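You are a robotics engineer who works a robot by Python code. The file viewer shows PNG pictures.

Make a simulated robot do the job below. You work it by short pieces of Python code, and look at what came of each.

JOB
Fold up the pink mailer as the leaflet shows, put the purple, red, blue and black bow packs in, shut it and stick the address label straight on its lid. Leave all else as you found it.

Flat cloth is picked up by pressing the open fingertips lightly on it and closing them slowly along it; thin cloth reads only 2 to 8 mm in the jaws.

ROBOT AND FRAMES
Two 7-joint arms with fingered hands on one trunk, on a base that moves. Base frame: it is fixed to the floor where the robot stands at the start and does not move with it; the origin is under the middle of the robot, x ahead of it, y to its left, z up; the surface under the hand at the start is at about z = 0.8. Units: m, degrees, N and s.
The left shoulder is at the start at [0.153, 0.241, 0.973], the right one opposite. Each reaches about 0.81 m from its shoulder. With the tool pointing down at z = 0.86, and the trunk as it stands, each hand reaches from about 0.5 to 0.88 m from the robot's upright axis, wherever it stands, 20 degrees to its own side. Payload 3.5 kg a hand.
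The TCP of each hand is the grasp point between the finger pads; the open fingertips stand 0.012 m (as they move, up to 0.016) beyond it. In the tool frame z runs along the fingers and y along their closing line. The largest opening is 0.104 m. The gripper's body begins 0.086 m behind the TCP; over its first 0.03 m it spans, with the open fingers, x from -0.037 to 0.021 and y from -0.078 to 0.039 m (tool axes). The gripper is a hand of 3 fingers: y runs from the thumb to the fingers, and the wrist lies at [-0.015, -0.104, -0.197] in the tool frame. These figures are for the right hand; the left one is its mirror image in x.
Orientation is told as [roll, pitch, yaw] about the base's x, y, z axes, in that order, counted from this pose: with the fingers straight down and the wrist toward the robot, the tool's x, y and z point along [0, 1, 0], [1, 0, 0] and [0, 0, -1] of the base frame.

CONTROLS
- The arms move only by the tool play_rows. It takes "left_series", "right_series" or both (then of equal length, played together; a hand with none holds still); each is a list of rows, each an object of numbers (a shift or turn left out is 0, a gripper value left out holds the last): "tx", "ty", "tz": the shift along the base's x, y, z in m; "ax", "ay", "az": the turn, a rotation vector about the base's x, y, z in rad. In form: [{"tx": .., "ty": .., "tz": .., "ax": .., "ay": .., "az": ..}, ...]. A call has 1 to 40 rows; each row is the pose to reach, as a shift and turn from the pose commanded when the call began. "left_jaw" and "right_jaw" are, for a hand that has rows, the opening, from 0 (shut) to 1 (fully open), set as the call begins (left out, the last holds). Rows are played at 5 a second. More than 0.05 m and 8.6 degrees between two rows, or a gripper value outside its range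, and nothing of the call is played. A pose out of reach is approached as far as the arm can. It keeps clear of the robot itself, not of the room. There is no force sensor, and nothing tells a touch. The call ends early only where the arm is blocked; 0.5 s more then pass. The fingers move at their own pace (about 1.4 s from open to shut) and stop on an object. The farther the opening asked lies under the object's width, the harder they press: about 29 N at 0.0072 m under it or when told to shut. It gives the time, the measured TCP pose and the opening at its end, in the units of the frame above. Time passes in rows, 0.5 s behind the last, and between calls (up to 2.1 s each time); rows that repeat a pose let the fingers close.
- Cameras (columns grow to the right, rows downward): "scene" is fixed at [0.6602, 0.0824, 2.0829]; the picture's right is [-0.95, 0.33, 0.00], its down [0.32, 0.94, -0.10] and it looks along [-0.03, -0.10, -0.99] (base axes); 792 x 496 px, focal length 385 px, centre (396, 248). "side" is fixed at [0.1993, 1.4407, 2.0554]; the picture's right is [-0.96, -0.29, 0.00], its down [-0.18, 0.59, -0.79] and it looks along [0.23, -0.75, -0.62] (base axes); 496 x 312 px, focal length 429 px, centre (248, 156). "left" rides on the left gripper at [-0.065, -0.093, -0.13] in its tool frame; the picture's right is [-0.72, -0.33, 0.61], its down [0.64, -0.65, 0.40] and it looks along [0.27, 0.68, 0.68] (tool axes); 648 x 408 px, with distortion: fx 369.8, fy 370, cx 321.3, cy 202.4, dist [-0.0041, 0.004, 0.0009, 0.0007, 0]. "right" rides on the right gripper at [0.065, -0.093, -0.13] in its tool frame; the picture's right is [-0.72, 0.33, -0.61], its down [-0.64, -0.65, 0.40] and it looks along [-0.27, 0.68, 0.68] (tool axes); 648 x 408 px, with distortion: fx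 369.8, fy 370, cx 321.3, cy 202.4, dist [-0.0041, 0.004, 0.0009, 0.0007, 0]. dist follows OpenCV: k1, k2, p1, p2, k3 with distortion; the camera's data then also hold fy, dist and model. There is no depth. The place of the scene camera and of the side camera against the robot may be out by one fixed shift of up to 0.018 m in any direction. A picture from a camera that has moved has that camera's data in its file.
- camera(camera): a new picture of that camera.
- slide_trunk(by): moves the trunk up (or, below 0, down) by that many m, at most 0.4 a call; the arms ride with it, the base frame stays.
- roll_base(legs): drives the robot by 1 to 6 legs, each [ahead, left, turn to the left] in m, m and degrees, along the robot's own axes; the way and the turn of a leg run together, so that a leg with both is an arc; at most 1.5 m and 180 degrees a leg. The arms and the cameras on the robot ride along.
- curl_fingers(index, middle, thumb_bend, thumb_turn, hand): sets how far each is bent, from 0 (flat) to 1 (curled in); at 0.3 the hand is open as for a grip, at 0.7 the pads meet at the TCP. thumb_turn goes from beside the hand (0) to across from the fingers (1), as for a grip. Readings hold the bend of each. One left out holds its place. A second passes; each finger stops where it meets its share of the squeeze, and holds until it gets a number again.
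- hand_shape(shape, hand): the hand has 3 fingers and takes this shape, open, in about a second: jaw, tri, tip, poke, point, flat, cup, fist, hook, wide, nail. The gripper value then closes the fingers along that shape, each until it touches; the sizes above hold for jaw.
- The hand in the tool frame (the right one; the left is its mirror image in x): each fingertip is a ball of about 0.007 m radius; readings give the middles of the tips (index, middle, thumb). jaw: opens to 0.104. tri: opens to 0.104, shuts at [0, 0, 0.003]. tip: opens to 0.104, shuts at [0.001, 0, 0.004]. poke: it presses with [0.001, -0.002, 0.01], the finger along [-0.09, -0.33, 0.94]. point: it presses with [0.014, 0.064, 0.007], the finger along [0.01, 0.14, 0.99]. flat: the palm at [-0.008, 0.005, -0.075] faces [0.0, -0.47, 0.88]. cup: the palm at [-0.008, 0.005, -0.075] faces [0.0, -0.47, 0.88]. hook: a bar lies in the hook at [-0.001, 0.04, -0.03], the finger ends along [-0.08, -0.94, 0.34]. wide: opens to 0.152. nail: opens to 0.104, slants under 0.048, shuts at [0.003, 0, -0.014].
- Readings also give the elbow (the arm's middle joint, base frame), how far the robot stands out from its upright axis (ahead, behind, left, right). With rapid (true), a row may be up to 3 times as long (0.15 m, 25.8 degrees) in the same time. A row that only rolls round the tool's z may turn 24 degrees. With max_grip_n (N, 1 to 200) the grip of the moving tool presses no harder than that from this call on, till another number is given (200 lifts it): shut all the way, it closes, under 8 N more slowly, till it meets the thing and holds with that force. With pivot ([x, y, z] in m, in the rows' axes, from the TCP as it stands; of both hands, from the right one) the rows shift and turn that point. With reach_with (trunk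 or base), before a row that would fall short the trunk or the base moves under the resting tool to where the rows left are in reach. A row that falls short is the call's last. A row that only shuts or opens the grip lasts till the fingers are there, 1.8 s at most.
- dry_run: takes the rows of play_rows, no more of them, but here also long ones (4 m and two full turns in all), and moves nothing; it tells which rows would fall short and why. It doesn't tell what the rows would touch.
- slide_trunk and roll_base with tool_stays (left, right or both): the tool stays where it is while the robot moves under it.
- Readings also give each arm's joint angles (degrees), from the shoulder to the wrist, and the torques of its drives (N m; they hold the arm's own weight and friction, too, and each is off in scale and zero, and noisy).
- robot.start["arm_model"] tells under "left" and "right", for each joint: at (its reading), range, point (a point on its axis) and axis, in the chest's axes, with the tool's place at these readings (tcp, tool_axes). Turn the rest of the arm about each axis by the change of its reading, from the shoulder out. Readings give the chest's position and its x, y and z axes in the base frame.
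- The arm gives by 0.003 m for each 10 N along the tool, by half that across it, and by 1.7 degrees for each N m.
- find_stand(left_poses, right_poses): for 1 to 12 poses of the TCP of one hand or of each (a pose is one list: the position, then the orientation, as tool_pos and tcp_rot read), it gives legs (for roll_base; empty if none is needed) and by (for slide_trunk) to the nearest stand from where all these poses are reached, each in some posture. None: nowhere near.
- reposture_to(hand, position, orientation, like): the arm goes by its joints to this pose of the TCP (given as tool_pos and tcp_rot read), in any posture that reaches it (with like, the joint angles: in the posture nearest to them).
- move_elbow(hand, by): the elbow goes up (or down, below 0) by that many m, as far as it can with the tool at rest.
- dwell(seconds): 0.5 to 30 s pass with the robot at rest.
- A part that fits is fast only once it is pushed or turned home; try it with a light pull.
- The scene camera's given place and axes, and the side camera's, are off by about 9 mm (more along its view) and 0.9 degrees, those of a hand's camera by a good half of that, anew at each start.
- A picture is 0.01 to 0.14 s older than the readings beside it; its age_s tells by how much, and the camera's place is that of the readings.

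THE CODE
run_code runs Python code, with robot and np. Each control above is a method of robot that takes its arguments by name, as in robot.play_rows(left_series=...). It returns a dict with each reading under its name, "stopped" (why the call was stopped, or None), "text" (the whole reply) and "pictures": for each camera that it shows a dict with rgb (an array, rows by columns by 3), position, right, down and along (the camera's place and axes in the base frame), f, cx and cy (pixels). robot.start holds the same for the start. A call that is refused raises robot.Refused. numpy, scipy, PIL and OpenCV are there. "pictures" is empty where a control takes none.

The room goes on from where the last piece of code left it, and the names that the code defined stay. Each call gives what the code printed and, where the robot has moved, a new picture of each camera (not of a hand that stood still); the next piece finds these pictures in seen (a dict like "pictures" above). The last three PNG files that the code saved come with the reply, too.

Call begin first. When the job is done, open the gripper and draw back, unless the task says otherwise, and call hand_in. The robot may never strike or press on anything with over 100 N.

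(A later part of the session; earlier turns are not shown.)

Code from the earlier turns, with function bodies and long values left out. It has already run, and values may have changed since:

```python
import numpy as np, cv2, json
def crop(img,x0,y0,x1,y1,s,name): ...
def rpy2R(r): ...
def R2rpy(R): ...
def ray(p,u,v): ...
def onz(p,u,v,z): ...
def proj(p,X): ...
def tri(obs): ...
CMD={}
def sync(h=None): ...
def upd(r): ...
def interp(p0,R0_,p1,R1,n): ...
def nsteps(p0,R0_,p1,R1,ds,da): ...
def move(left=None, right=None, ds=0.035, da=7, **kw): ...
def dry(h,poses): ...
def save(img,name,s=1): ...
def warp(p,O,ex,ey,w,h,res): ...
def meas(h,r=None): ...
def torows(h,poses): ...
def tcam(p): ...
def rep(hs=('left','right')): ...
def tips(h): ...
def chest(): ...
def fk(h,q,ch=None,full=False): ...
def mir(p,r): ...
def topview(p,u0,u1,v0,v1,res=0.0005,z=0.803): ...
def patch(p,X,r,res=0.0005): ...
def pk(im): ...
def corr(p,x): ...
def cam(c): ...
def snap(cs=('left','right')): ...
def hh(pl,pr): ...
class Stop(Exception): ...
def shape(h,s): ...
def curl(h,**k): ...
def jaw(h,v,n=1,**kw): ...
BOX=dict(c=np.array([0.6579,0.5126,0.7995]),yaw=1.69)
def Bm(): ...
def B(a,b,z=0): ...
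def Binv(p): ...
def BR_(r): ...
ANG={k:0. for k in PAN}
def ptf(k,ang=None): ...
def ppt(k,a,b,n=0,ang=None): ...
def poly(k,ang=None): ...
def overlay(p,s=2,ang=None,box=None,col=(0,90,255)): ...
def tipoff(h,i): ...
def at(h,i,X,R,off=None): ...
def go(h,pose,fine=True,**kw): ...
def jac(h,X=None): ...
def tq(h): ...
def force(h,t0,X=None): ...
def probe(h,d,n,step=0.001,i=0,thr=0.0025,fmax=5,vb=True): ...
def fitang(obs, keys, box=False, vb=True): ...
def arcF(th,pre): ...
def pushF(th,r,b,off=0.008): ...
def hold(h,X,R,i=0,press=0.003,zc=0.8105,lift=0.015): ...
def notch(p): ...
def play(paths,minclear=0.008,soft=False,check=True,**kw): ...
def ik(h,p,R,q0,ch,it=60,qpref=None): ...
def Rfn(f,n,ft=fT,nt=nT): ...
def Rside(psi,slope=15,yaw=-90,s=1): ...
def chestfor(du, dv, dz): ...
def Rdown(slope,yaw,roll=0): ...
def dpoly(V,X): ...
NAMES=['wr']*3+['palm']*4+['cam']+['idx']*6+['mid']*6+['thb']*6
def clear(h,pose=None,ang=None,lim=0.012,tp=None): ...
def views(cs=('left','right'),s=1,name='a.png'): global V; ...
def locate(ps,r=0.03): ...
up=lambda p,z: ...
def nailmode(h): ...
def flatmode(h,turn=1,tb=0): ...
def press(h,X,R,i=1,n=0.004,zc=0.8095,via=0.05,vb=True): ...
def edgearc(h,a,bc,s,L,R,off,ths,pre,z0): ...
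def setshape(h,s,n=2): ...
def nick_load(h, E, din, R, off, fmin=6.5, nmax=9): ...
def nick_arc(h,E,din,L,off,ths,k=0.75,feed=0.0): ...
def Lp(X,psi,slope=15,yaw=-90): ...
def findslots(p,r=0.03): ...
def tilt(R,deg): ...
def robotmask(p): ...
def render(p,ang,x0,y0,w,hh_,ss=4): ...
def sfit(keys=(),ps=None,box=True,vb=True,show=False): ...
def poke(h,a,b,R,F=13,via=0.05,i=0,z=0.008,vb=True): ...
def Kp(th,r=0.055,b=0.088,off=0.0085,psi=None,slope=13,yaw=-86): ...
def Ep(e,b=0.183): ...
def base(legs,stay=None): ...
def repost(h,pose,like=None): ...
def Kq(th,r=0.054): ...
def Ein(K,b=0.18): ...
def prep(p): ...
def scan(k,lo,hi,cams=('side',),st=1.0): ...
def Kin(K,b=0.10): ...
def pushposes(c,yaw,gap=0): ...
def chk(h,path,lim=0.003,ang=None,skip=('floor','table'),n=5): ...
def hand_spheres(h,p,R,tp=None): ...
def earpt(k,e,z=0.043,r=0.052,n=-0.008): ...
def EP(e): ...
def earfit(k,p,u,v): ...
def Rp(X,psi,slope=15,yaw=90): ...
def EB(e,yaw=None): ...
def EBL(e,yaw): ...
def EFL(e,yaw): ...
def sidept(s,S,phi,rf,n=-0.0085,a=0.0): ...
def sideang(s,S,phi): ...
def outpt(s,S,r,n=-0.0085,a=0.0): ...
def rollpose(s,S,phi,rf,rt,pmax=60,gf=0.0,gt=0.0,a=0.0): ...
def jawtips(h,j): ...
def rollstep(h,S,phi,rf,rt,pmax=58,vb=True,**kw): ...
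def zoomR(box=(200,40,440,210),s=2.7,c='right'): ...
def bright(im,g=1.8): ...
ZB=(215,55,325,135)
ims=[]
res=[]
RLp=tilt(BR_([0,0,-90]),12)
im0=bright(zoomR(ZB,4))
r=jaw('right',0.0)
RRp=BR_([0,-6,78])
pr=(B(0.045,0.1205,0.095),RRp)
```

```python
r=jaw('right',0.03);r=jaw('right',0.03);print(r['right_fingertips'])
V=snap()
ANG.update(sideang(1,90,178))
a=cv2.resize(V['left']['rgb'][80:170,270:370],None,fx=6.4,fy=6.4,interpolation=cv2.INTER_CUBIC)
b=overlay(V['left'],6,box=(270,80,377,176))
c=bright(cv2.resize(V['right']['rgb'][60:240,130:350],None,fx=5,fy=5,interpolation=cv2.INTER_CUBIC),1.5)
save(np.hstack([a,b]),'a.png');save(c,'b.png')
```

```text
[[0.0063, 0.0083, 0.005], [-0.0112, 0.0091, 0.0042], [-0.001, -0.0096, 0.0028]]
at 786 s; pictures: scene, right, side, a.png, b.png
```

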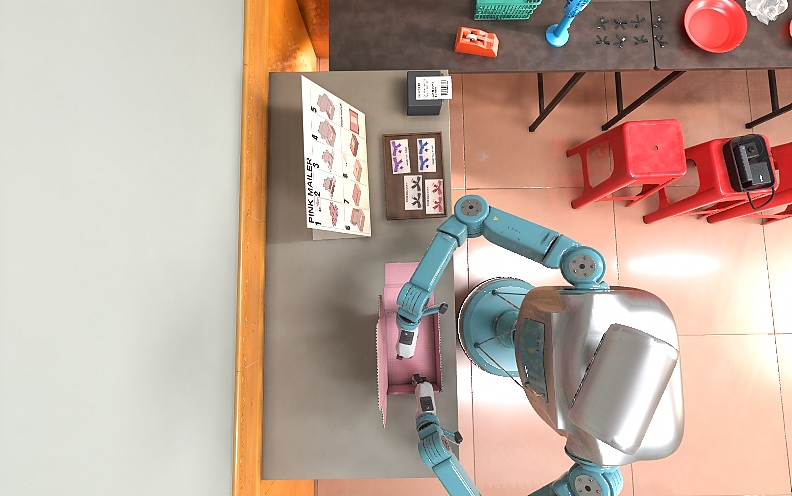

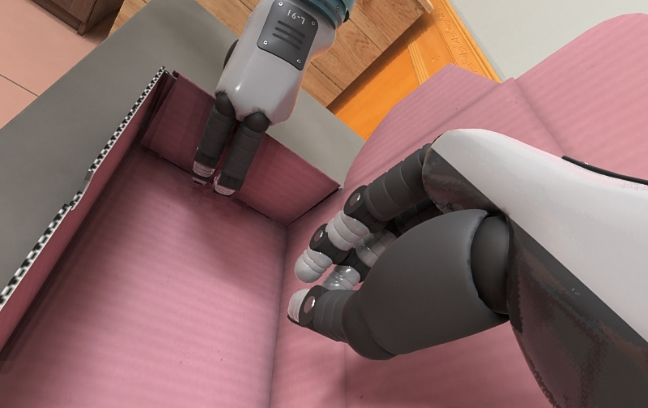

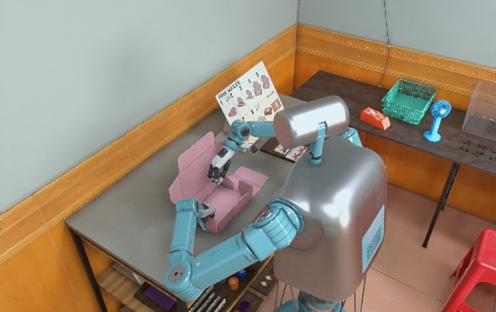

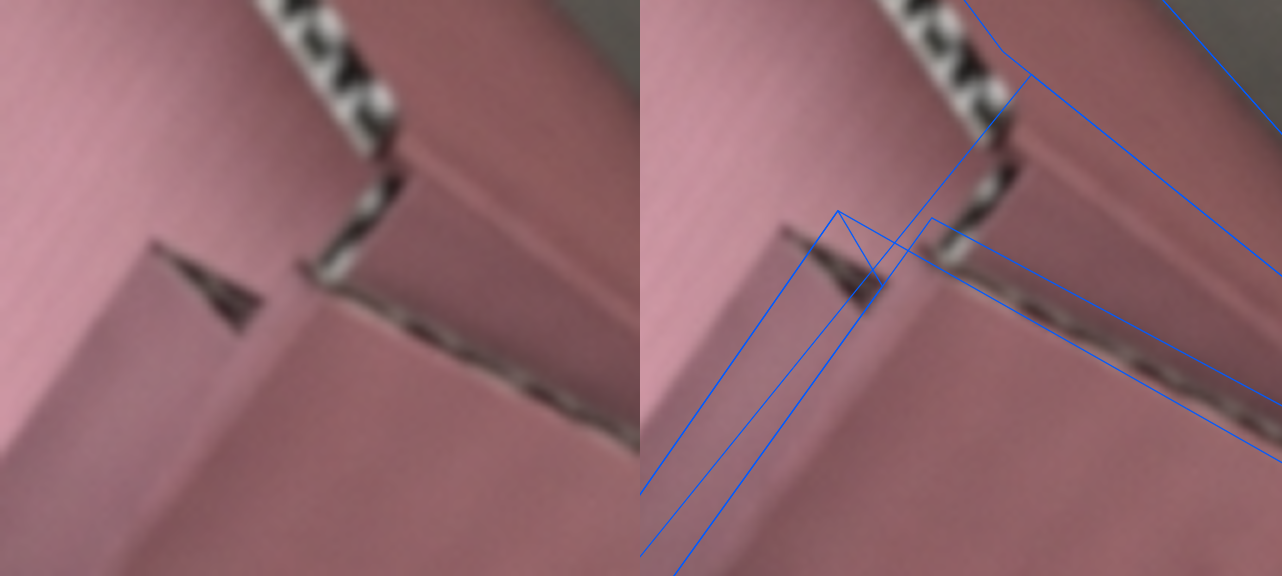

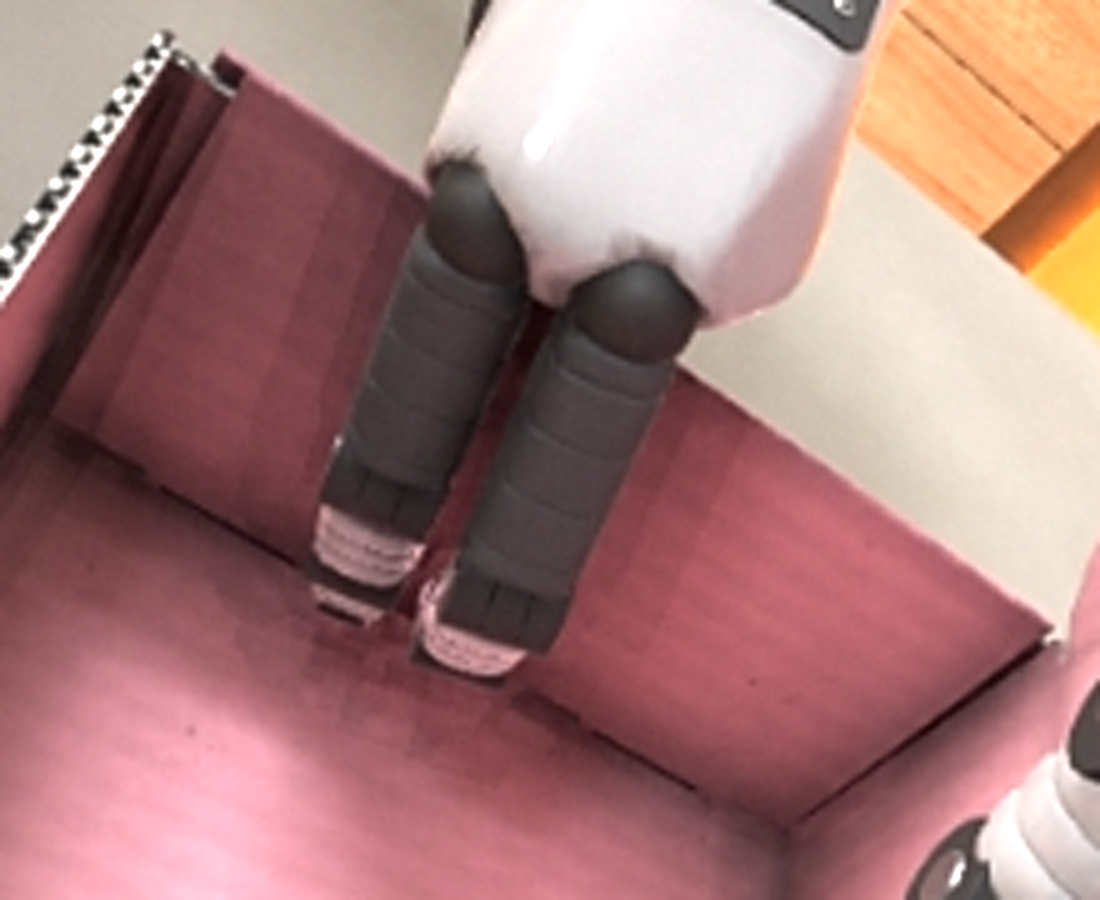

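```python
pr=(B(0.045,0.1215,0.092),RRp)
go('right',[up(pr,0.025),pr])
jaw('left',0.11)
print([Binv(x) for x in tips('left')])
q0R=tq('right')
for k in range(8):
    move(right=up(CMD['right'],-0.003))
    t=tips('right');Fz=force('right',q0R,t.mean(0))
    print([Binv(x) for x in t[[0,2]]],Fz.round(1))
    if Fz[2]>20: break
print([Binv(x) for x in tips('left')])
V=snap();save(V['right']['rgb'],'b.png',2)
```

```text
[array([-0.0174,  0.1081,  0.0154]), array([-0.0011,  0.1077,  0.0204]), array([-0.0125,  0.1354,  0.018 ])]
[array([0.0413, 0.1328, 0.0842]), array([0.0446, 0.1137, 0.0845])] [ 0.1 -0.4  0.2]
[array([0.0406, 0.133 , 0.0827]), array([0.044 , 0.1138, 0.083 ])] [ 0.1 -0.2  0.8]
[array([0.0416, 0.1341, 0.0801]), array([0.0449, 0.1149, 0.0804])] [-0.3 -2.2  3.9]
[array([0.0415, 0.1332, 0.0773]), array([0.0446, 0.1128, 0.078 ])] [-0.6 -3.   4.9]
[array([0.0426, 0.1329, 0.0748]), array([0.0466, 0.1119, 0.0739])] [-0.1 -3.1  8.8]
[array([0.0412, 0.1296, 0.0781]), array([0.0444, 0.1127, 0.0761])] [ 0.1 -2.8 11.2]
[array([0.0415, 0.1317, 0.0777]), array([0.0447, 0.1148, 0.0756])] [-0.7 -4.4 16.1]
[array([0.0414, 0.13  , 0.0766]), array([0.0446, 0.1132, 0.0745])] [ 0.6 -4.2 19.8]
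[array([-0.0187,  0.1084,  0.0155]), array([-0.0014,  0.109 ,  0.0193]), array([-0.0126,  0.1357,  0.0183])]
at 794 s; pictures: scene, right, side, b.png
```

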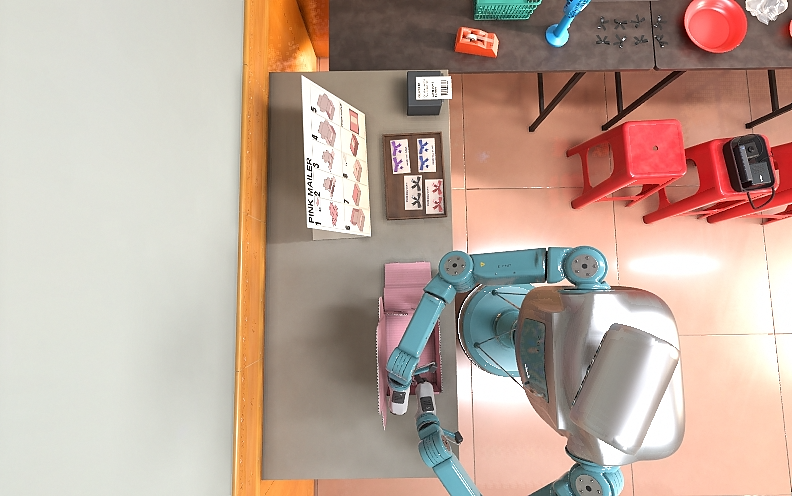

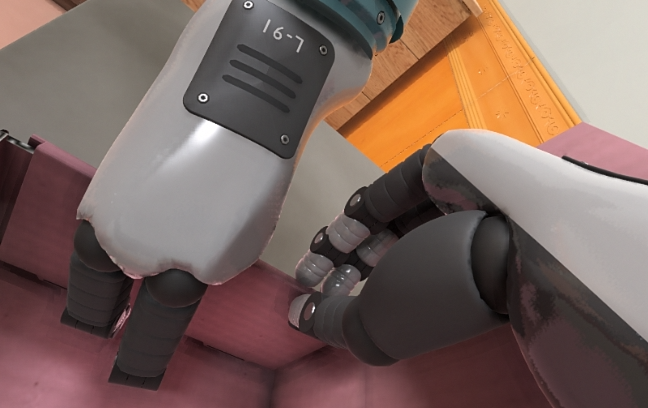

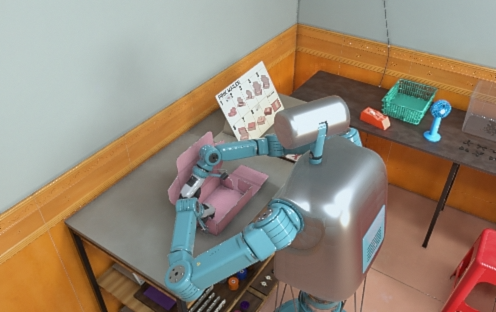

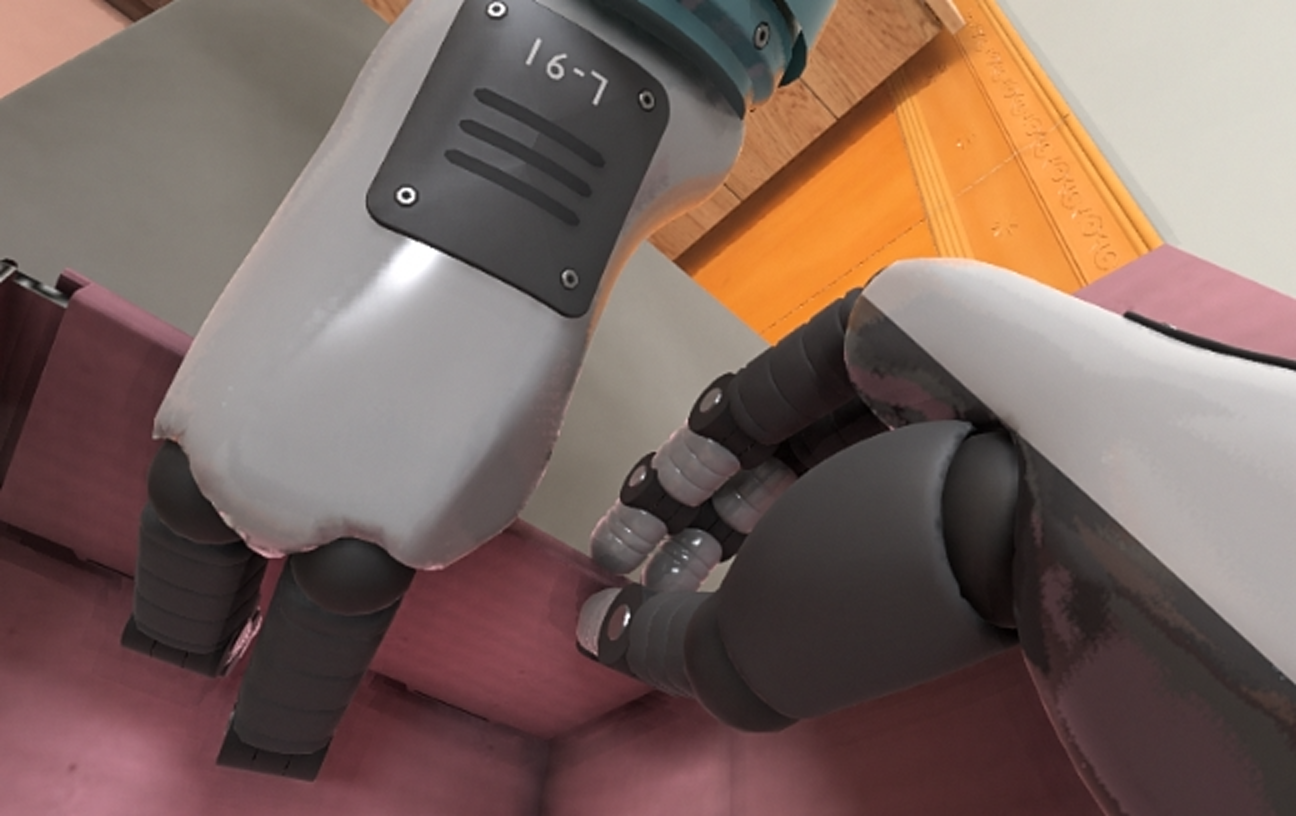

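```python
ZB2=(170,305,290,395);ims=[]
for j in [0.11,0.075,0.04,0.0,0.12,0.2]:
    r=jaw('left',j)
    t=tips('left');tr=tips('right')
    print(j,[Binv(x) for x in t],'gap',round((Binv(t[2])-Binv(t[:2].mean(0)))[1],4),'R z',Binv(tr[0])[2],Binv(tr[2])[2])
    ims.append(bright(zoomR(ZB2,3.6)))
save(np.vstack([np.hstack(ims[:3]),np.hstack(ims[3:])]),'b.png')
```

```text
0.11 [array([-0.0187,  0.1084,  0.0155]), array([-0.0014,  0.109 ,  0.0193]), array([-0.0126,  0.1357,  0.0183])] gap 0.027 R z 0.0763109733002919 0.0742101513511102
0.075 [array([-0.0183,  0.1128,  0.0166]), array([-0.0015,  0.112 ,  0.0205]), array([-0.0125,  0.132 ,  0.019 ])] gap 0.0196 R z 0.06961379329066042 0.06769283965256856
0.04 [array([-0.0174,  0.1124,  0.0163]), array([-0.0038,  0.1113,  0.0208]), array([-0.0143,  0.1304,  0.018 ])] gap 0.0186 R z 0.06892940878280929 0.06741964486219998
0.0 [array([-0.0187,  0.1113,  0.0171]), array([-0.0019,  0.1113,  0.0205]), array([-0.0133,  0.1294,  0.0185])] gap 0.0181 R z 0.06975308636595445 0.06741964486219998
0.12 [array([-0.0188,  0.1101,  0.0171]), array([-0.0018,  0.1091,  0.0209]), array([-0.0125,  0.133 ,  0.02  ])] gap 0.0234 R z 0.06961151324464476 0.06749159996116538
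0.2 [array([-0.0188,  0.1038,  0.0163]), array([-0.0024,  0.1034,  0.0197]), array([-0.0132,  0.1396,  0.0183])] gap 0.036 R z 0.06693897649247482 0.06607969465155672
at 799 s; pictures: scene, right, left, side, b.png
```

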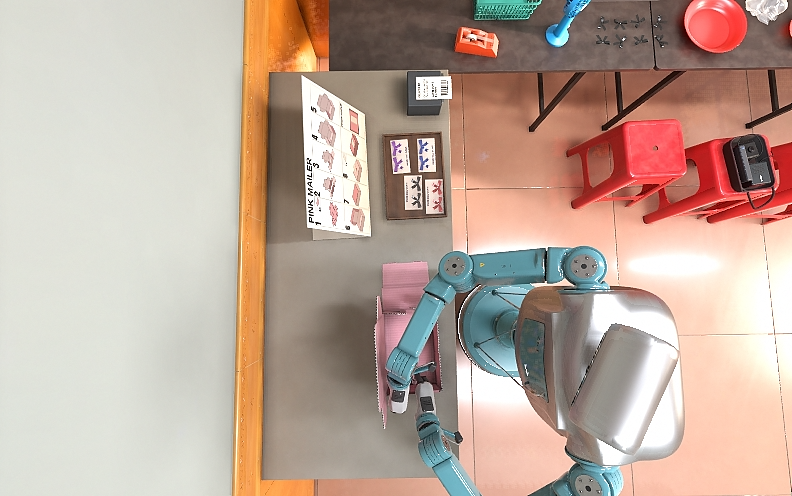

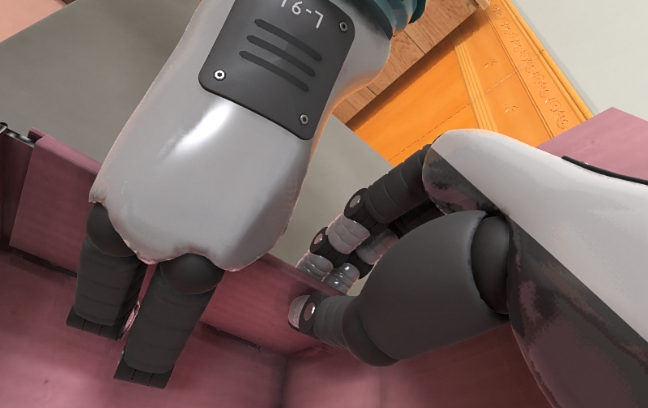

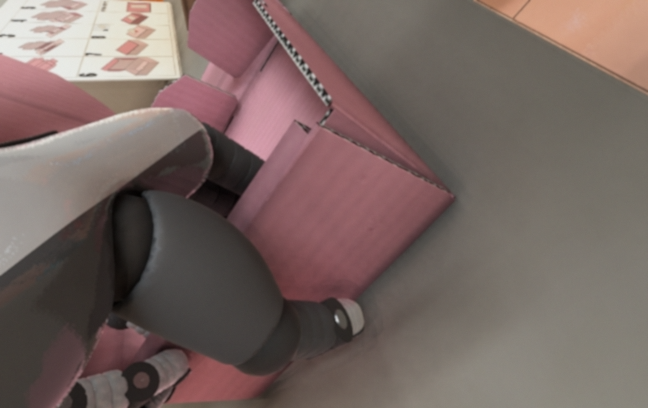

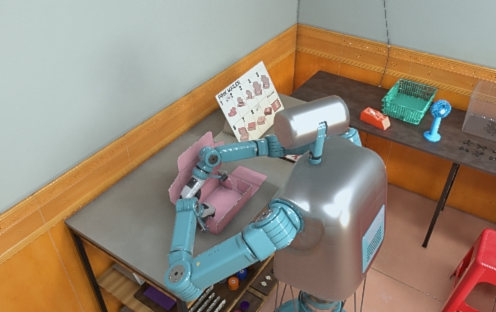

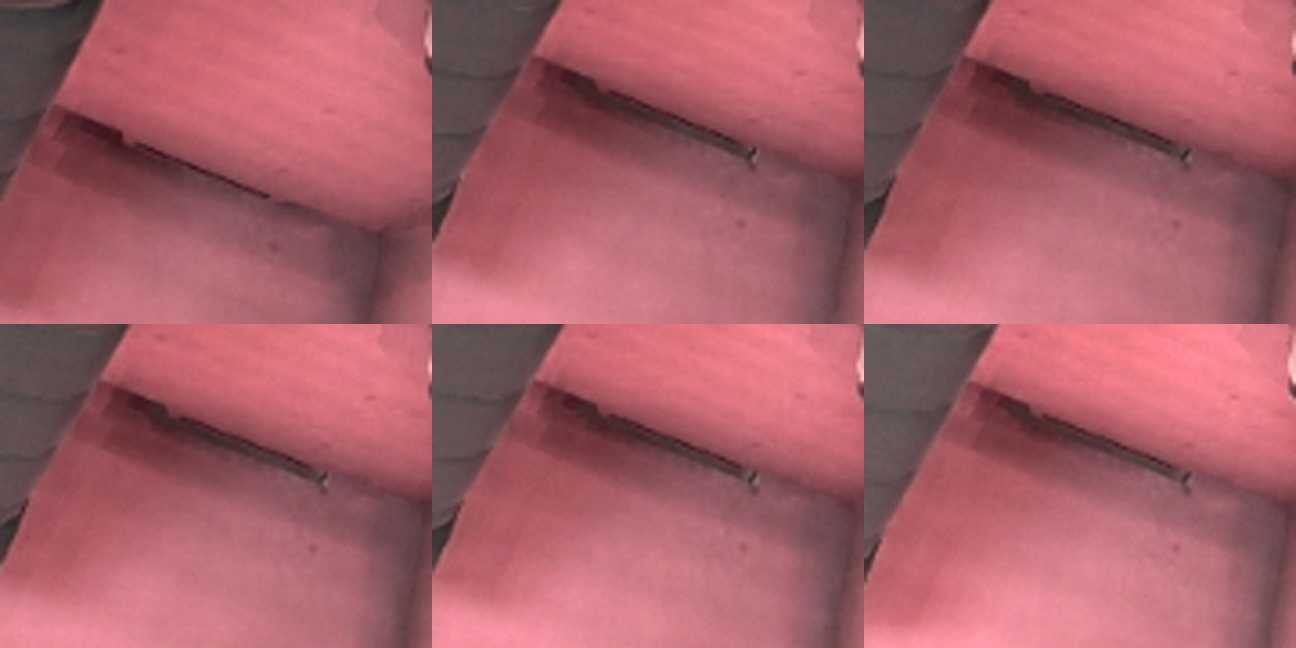

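```python
ims=[]
for dz in [0.004,0.004,0.004,0.004,0.006,0.006]:
    move(right=up(CMD['right'],dz),right_jaw=0.12 if len(ims)>=2 else 0.03)
    t=tips('left');tr=tips('right')
    print([Binv(x) for x in t],'R z',Binv(tr[0])[2],Binv(tr[2])[2])
    p=cam('right');c=proj(p,B(0.042,0.118,0.0))[0].astype(int)
    ims.append(bright(cv2.resize(p['rgb'][c[1]-45:c[1]+45,c[0]-60:c[0]+60],None,fx=3.6,fy=3.6,interpolation=cv2.INTER_CUBIC)))
save(np.vstack([np.hstack(ims[:3]),np.hstack(ims[3:])]),'b.png')
```

```text
[array([-0.0187,  0.1037,  0.0163]), array([-0.0024,  0.1033,  0.0197]), array([-0.013 ,  0.1396,  0.0183])] R z 0.06811771292008995 0.06588103345528662
[array([-0.0186,  0.1038,  0.0163]), array([-0.0023,  0.1033,  0.0197]), array([-0.013 ,  0.1396,  0.0183])] R z 0.07288468360697742 0.07046631220459687
[array([-0.0187,  0.1036,  0.0164]), array([-0.0023,  0.1032,  0.0198]), array([-0.013 ,  0.1395,  0.0183])] R z 0.07627848121575287 0.07362009326516439
[array([-0.0187,  0.1037,  0.0162]), array([-0.0024,  0.1033,  0.0196]), array([-0.013 ,  0.1396,  0.0181])] R z 0.08203834494583317 0.08018652769128776
[array([-0.0187,  0.104 ,  0.0162]), array([-0.0023,  0.1035,  0.0196]), array([-0.013 ,  0.1398,  0.0182])] R z 0.08832829899706607 0.08577692901478162
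[array([-0.0187,  0.1074,  0.0169]), array([-0.0024,  0.107 ,  0.0204]), array([-0.0144,  0.1336,  0.0201])] R z 0.09221470807785281 0.08970334807632263
at 803 s; pictures: scene, right, side, b.png
```

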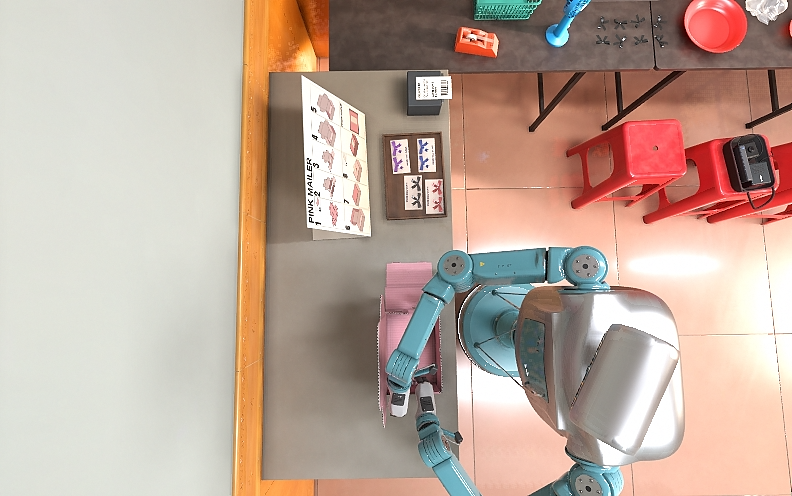

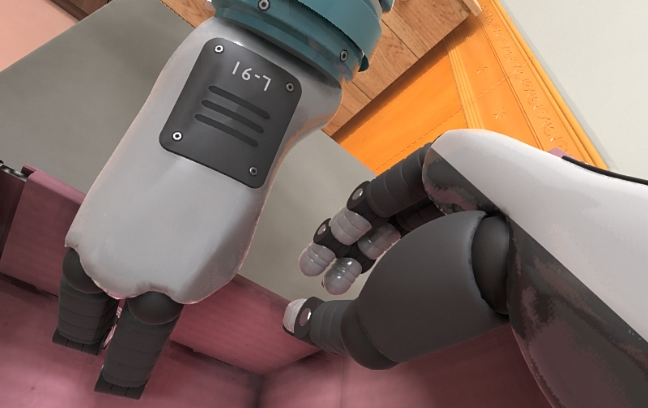

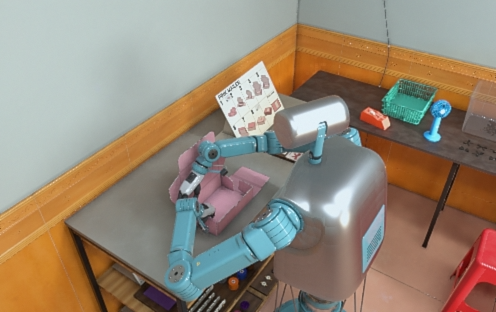

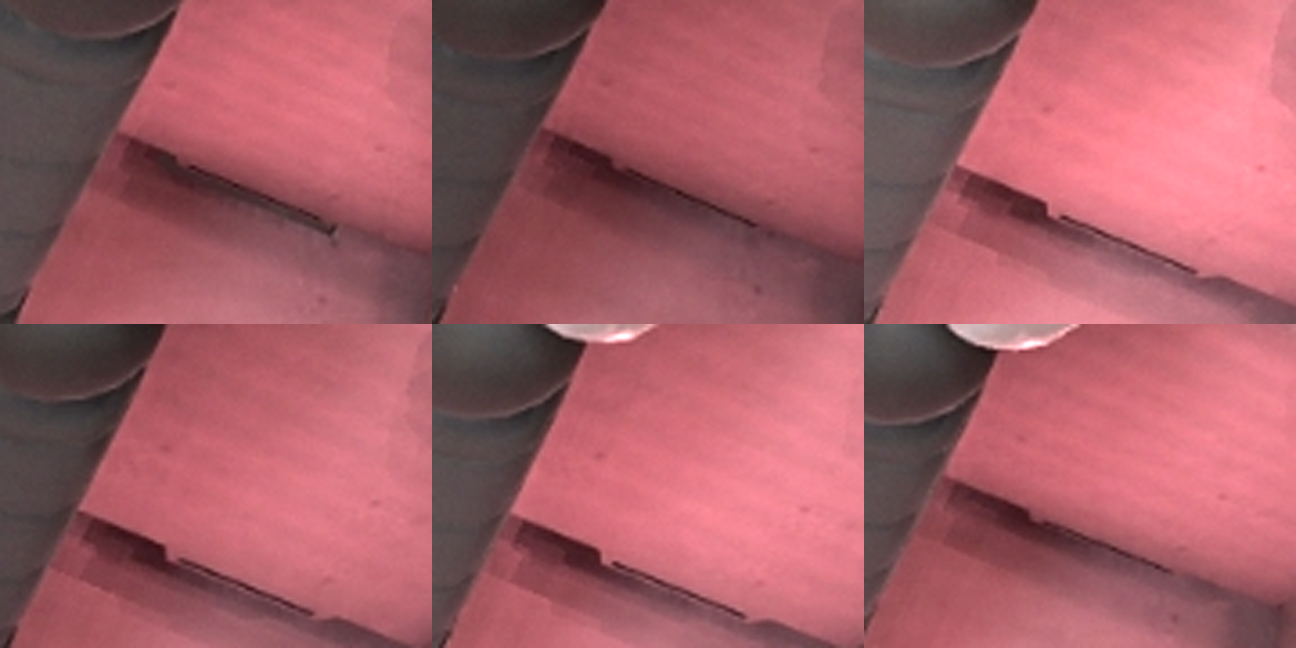

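```python
move(right=up(CMD['right'],0.008))
jaw('right',0.0);r=jaw('right',0.0);print(r['right_fingertips'])
r=jaw('left',0.10);r=jaw('left',0.10)
t=tips('left');print([Binv(x) for x in t])
RRp=tilt(BR_([0,-3,88]),8)
off=(tipoff('right',0)+tipoff('right',1))/2
pr=at('right',0,B(0.045,0.1195,0.088),RRp,off)
print(chk('right',[pr]),hh(CMD['left'],pr))
go('right',pr)
print([Binv(x) for x in tips('right')])
def tabshot(a=0.042,s=1,c='right',sc=3.6):
    p=cam(c);u=proj(p,B(a,s*0.118,0.0))[0].astype(int);u[0]=np.clip(u[0],60,648-60);u[1]=np.clip(u[1],45,408-45)
    return bright(cv2.resize(p['rgb'][u[1]-45:u[1]+45,u[0]-60:u[0]+60],None,fx=sc,fy=sc,interpolation=cv2.INTER_CUBIC))
V=snap();save(V['right']['rgb'],'b.png',2);save(tabshot(sc=6),'a.png')
```

```text
[[0.0064, -0.0015, 0.0018], [-0.0086, 0.0048, 0.0032], [-0.0009, 0.0025, 0.0001]]
[array([-0.0184,  0.1109,  0.0179]), array([-0.0019,  0.1094,  0.0213]), array([-0.013 ,  0.1308,  0.0204])]
right contacts {} | every row is in reach
True 0.0160184376533286
[array([0.0369, 0.1163, 0.0878]), array([0.0522, 0.122 , 0.0888]), array([0.044 , 0.1199, 0.0907])]
at 809 s; pictures: scene, right, left, side, b.png, a.png
```

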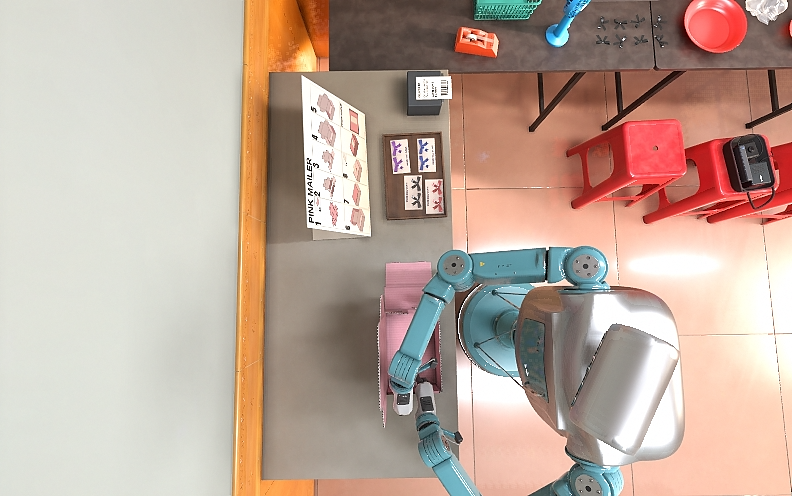

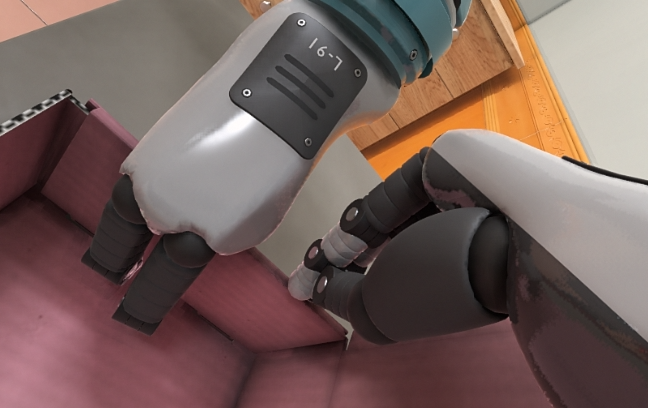

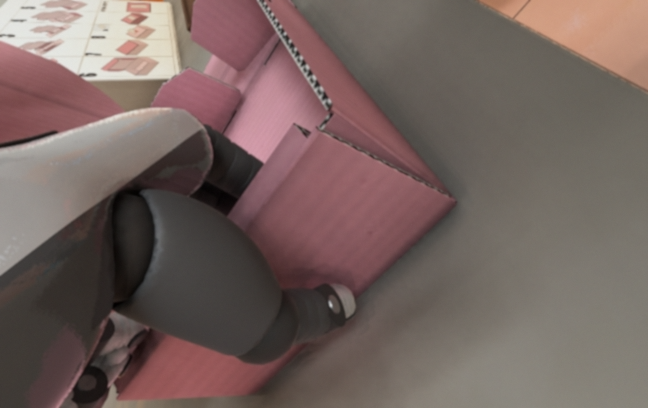

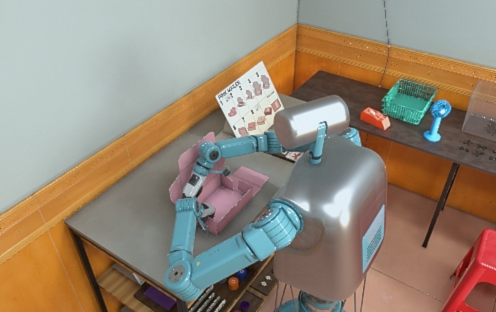

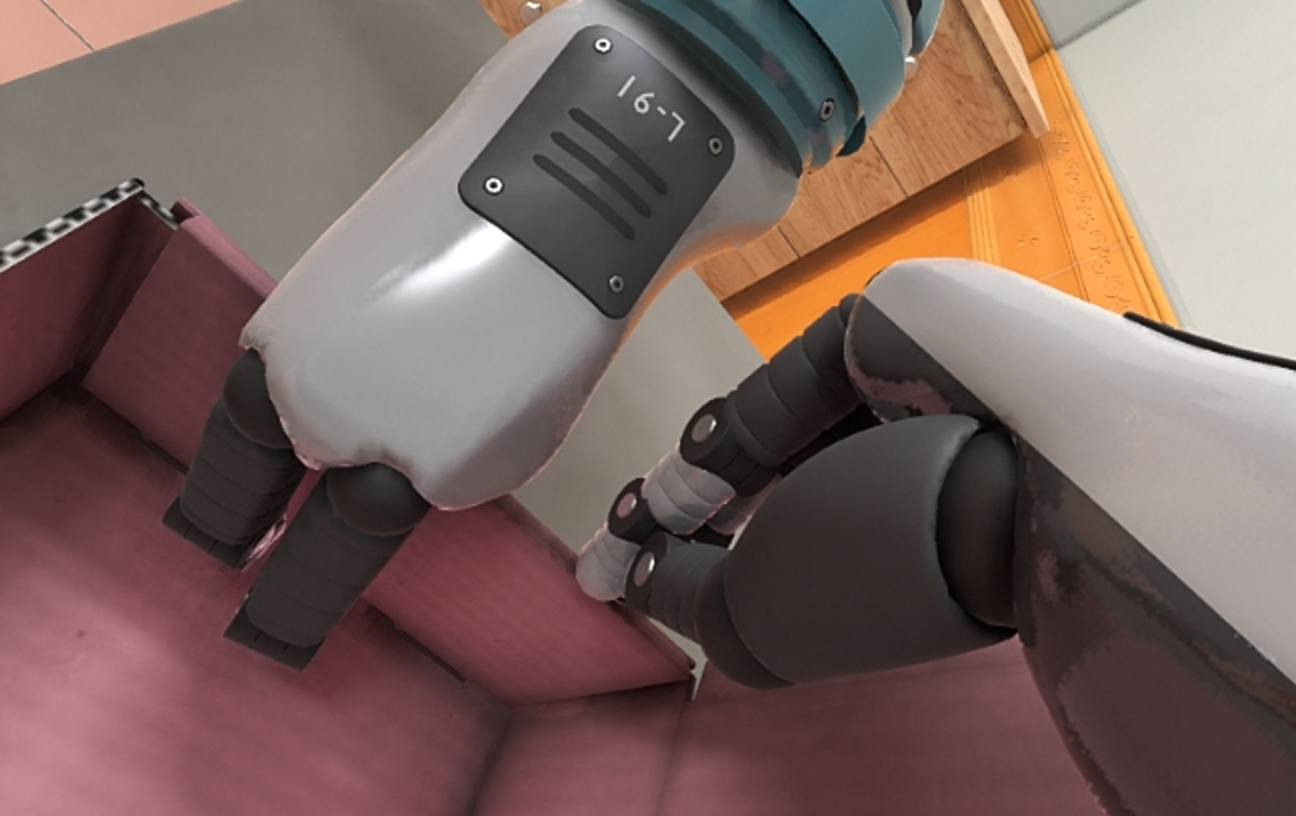

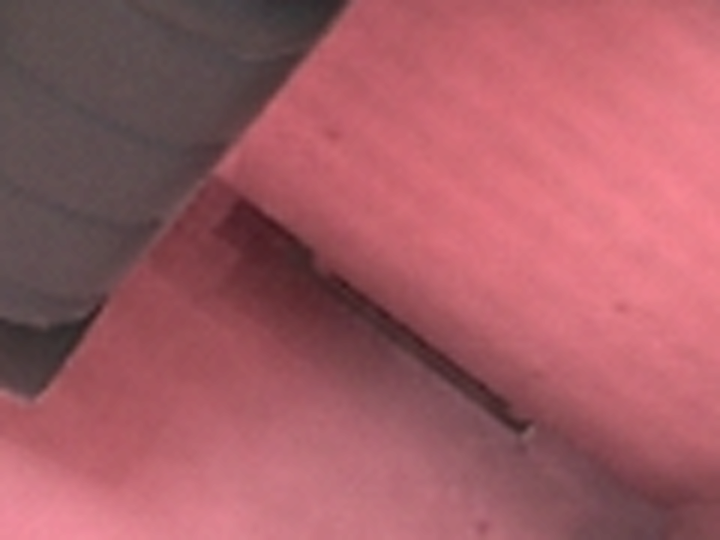

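```python
move(right=(CMD['right'][0]+Bm()@np.array([0,0.0015,-0.002]),None))
q0R=tq('right');ims=[]
for k in range(9):
    move(right=up(CMD['right'],-0.004))
    t=tips('right');Fz=force('right',q0R,t.mean(0))
    print([Binv(x) for x in t],Fz.round(1))
    ims.append(tabshot())
    if Fz[2]>33: break
while len(ims)<9: ims.append(ims[-1]*0)
save(np.vstack([np.hstack(ims[:3]),np.hstack(ims[3:6]),np.hstack(ims[6:9])]),'b.png')
print([Binv(x) for x in tips('left')])
```

```text
[array([0.035 , 0.1201, 0.084 ]), array([0.0523, 0.1253, 0.085 ]), array([0.0431, 0.1235, 0.0871])] [-0.4  0.1  5.7]
[array([0.0373, 0.1217, 0.0824]), array([0.0547, 0.1271, 0.0824]), array([0.0454, 0.1232, 0.0863])] [-0.9 -0.9 11.1]
[array([0.0372, 0.1217, 0.0805]), array([0.0548, 0.1278, 0.0827]), array([0.0461, 0.1229, 0.0859])] [-1.8 -0.5 14. ]
LARGE ERR right 0.012760940883445319
[array([0.0387, 0.1219, 0.0805]), array([0.0563, 0.1278, 0.0826]), array([0.046 , 0.1234, 0.0857])] [-0.6  0.1 19.7]
LARGE ERR right 0.01584069835400566
[array([0.0369, 0.1214, 0.0806]), array([0.0559, 0.1288, 0.0815]), array([0.0456, 0.1244, 0.0846])] [-1.9 -1.3 26.5]
LARGE ERR right 0.019378777987652758
[array([0.0375, 0.1221, 0.0801]), array([0.0564, 0.1295, 0.0811]), array([0.0465, 0.1251, 0.0832])] [-2.6 -2.2 33.9]
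[array([-0.0205,  0.1088,  0.0175]), array([-0.0035,  0.109 ,  0.0196]), array([-0.015 ,  0.1334,  0.0194])]
at 813 s; pictures: scene, right, side, b.png
```

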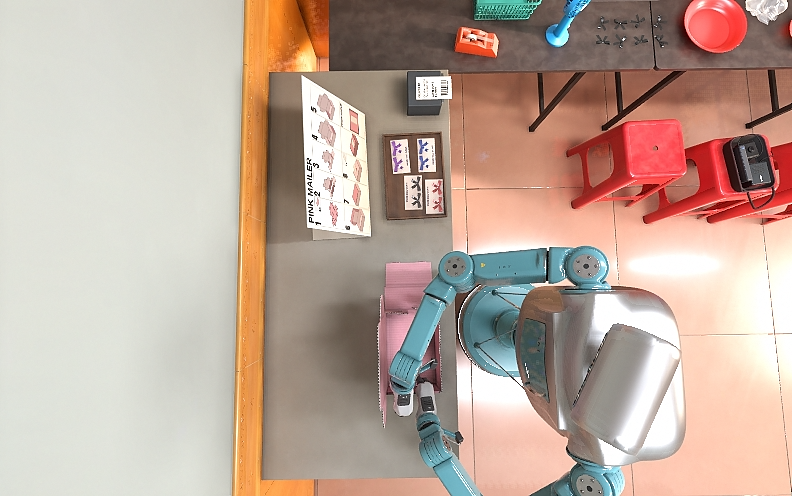

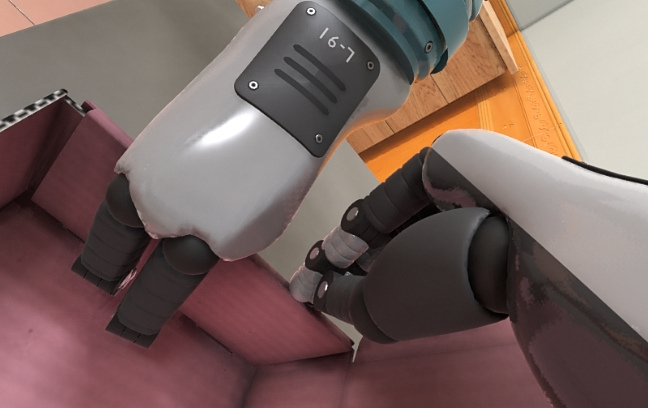

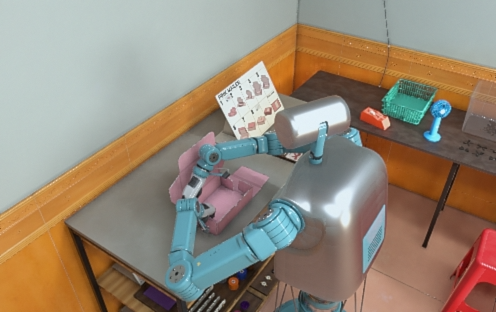

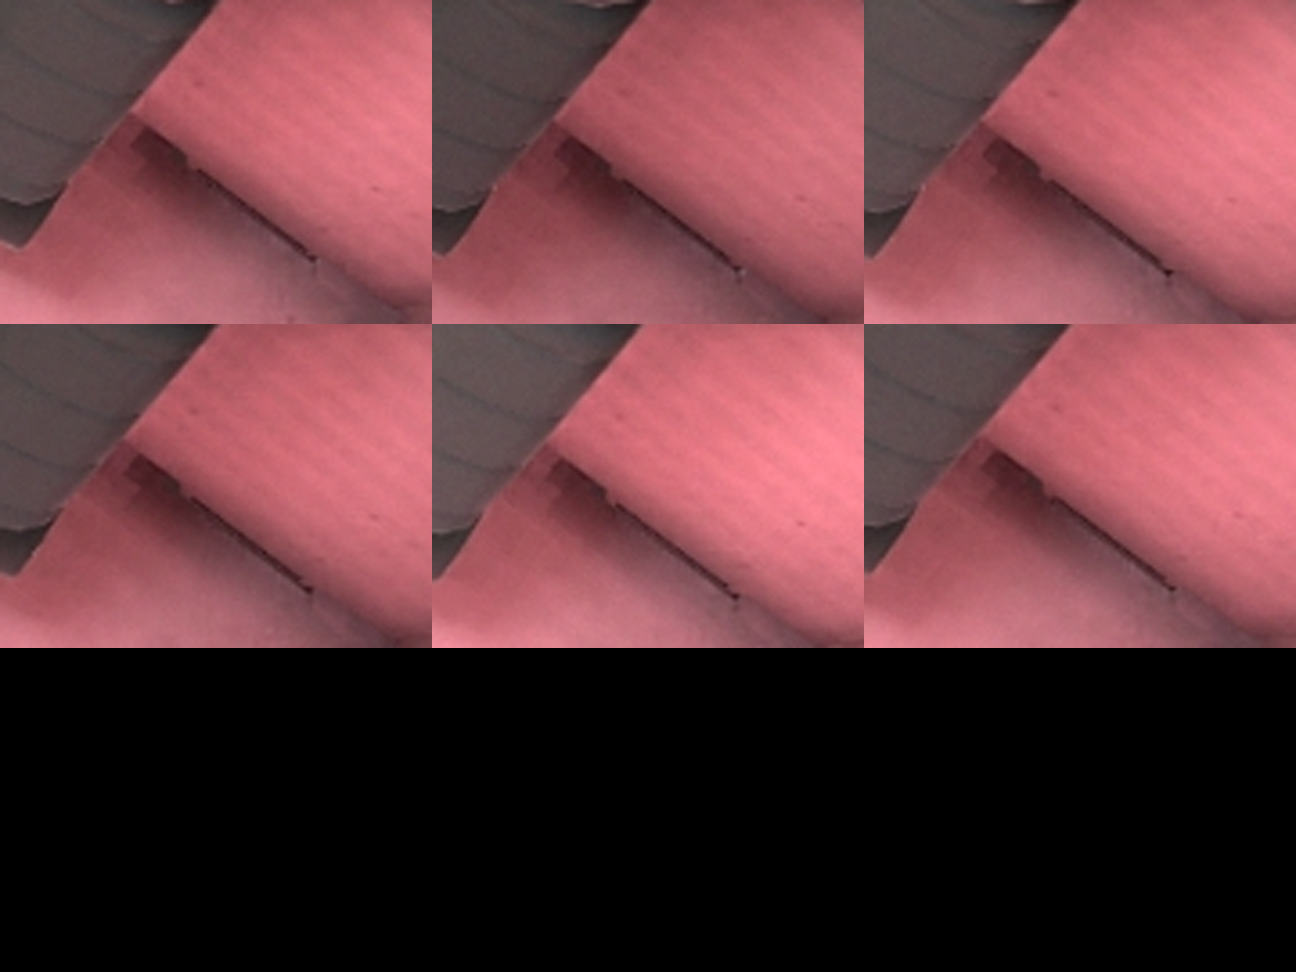

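```python
move(right=up(CMD['right'],0.026),ds=0.004)
print([Binv(x) for x in tips('right')],[Binv(x) for x in tips('left')])
move(right=(CMD['right'][0]+Bm()@np.array([0,-0.005,-0.002]),None))
q0R=tq('right');ims=[]
for k in range(9):
    move(right=up(CMD['right'],-0.004))
    t=tips('right');Fz=force('right',q0R,t.mean(0))
    print([Binv(x) for x in t],Fz.round(1))
    ims.append(tabshot())
    if Fz[2]>33 or Binv(t[0])[2]<0.072: break
while len(ims)<9: ims.append(ims[-1]*0)
save(np.vstack([np.hstack(ims[:3]),np.hstack(ims[3:6]),np.hstack(ims[6:9])]),'b.png')
print([Binv(x) for x in tips('left')])
V=snap();save(np.hstack([V['left']['rgb'],V['right']['rgb']]),'a.png')
```

```text
[array([0.0384, 0.1189, 0.085 ]), array([0.057 , 0.1235, 0.0868]), array([0.0468, 0.1197, 0.0904])] [array([-0.0196,  0.1084,  0.0181]), array([-0.0027,  0.1086,  0.0202]), array([-0.0141,  0.133 ,  0.02  ])]
[array([0.0372, 0.1127, 0.0831]), array([0.0545, 0.1183, 0.0852]), array([0.0456, 0.1152, 0.0892])] [ 1.4 -0.2  4.7]
[array([0.0396, 0.1124, 0.0838]), array([0.0555, 0.1158, 0.0843]), array([0.0462, 0.1143, 0.0878])] [-0.5 -2.3 11.6]
[array([0.0388, 0.1129, 0.0817]), array([0.0553, 0.1175, 0.0854]), array([0.0476, 0.1172, 0.086 ])] [ 1.5 -2.8 14.8]
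[array([0.0392, 0.1128, 0.0805]), array([0.0562, 0.118 , 0.0832]), array([0.0472, 0.1186, 0.0834])] [-0.9 -3.6 18.8]
LARGE ERR right 0.013272525769978344
[array([0.0391, 0.1135, 0.0784]), array([0.0564, 0.1187, 0.0813]), array([0.0475, 0.1193, 0.0815])] [-0.9 -5.1 23.9]
LARGE ERR right 0.016964910987621217
[array([0.0377, 0.1142, 0.0779]), array([0.0545, 0.1186, 0.082 ]), array([0.0452, 0.1187, 0.082 ])] [ 0.4 -5.  27.5]
LARGE ERR right 0.020143287728016896
[array([0.0381, 0.114 , 0.0765]), array([0.0563, 0.1193, 0.0812]), array([0.0466, 0.1195, 0.081 ])] [-0.3 -6.5 35.4]
[array([-0.0215,  0.1085,  0.0173]), array([-0.0043,  0.1088,  0.0204]), array([-0.0158,  0.1333,  0.0189])]
at 820 s; pictures: scene, right, side, b.png, a.png
```

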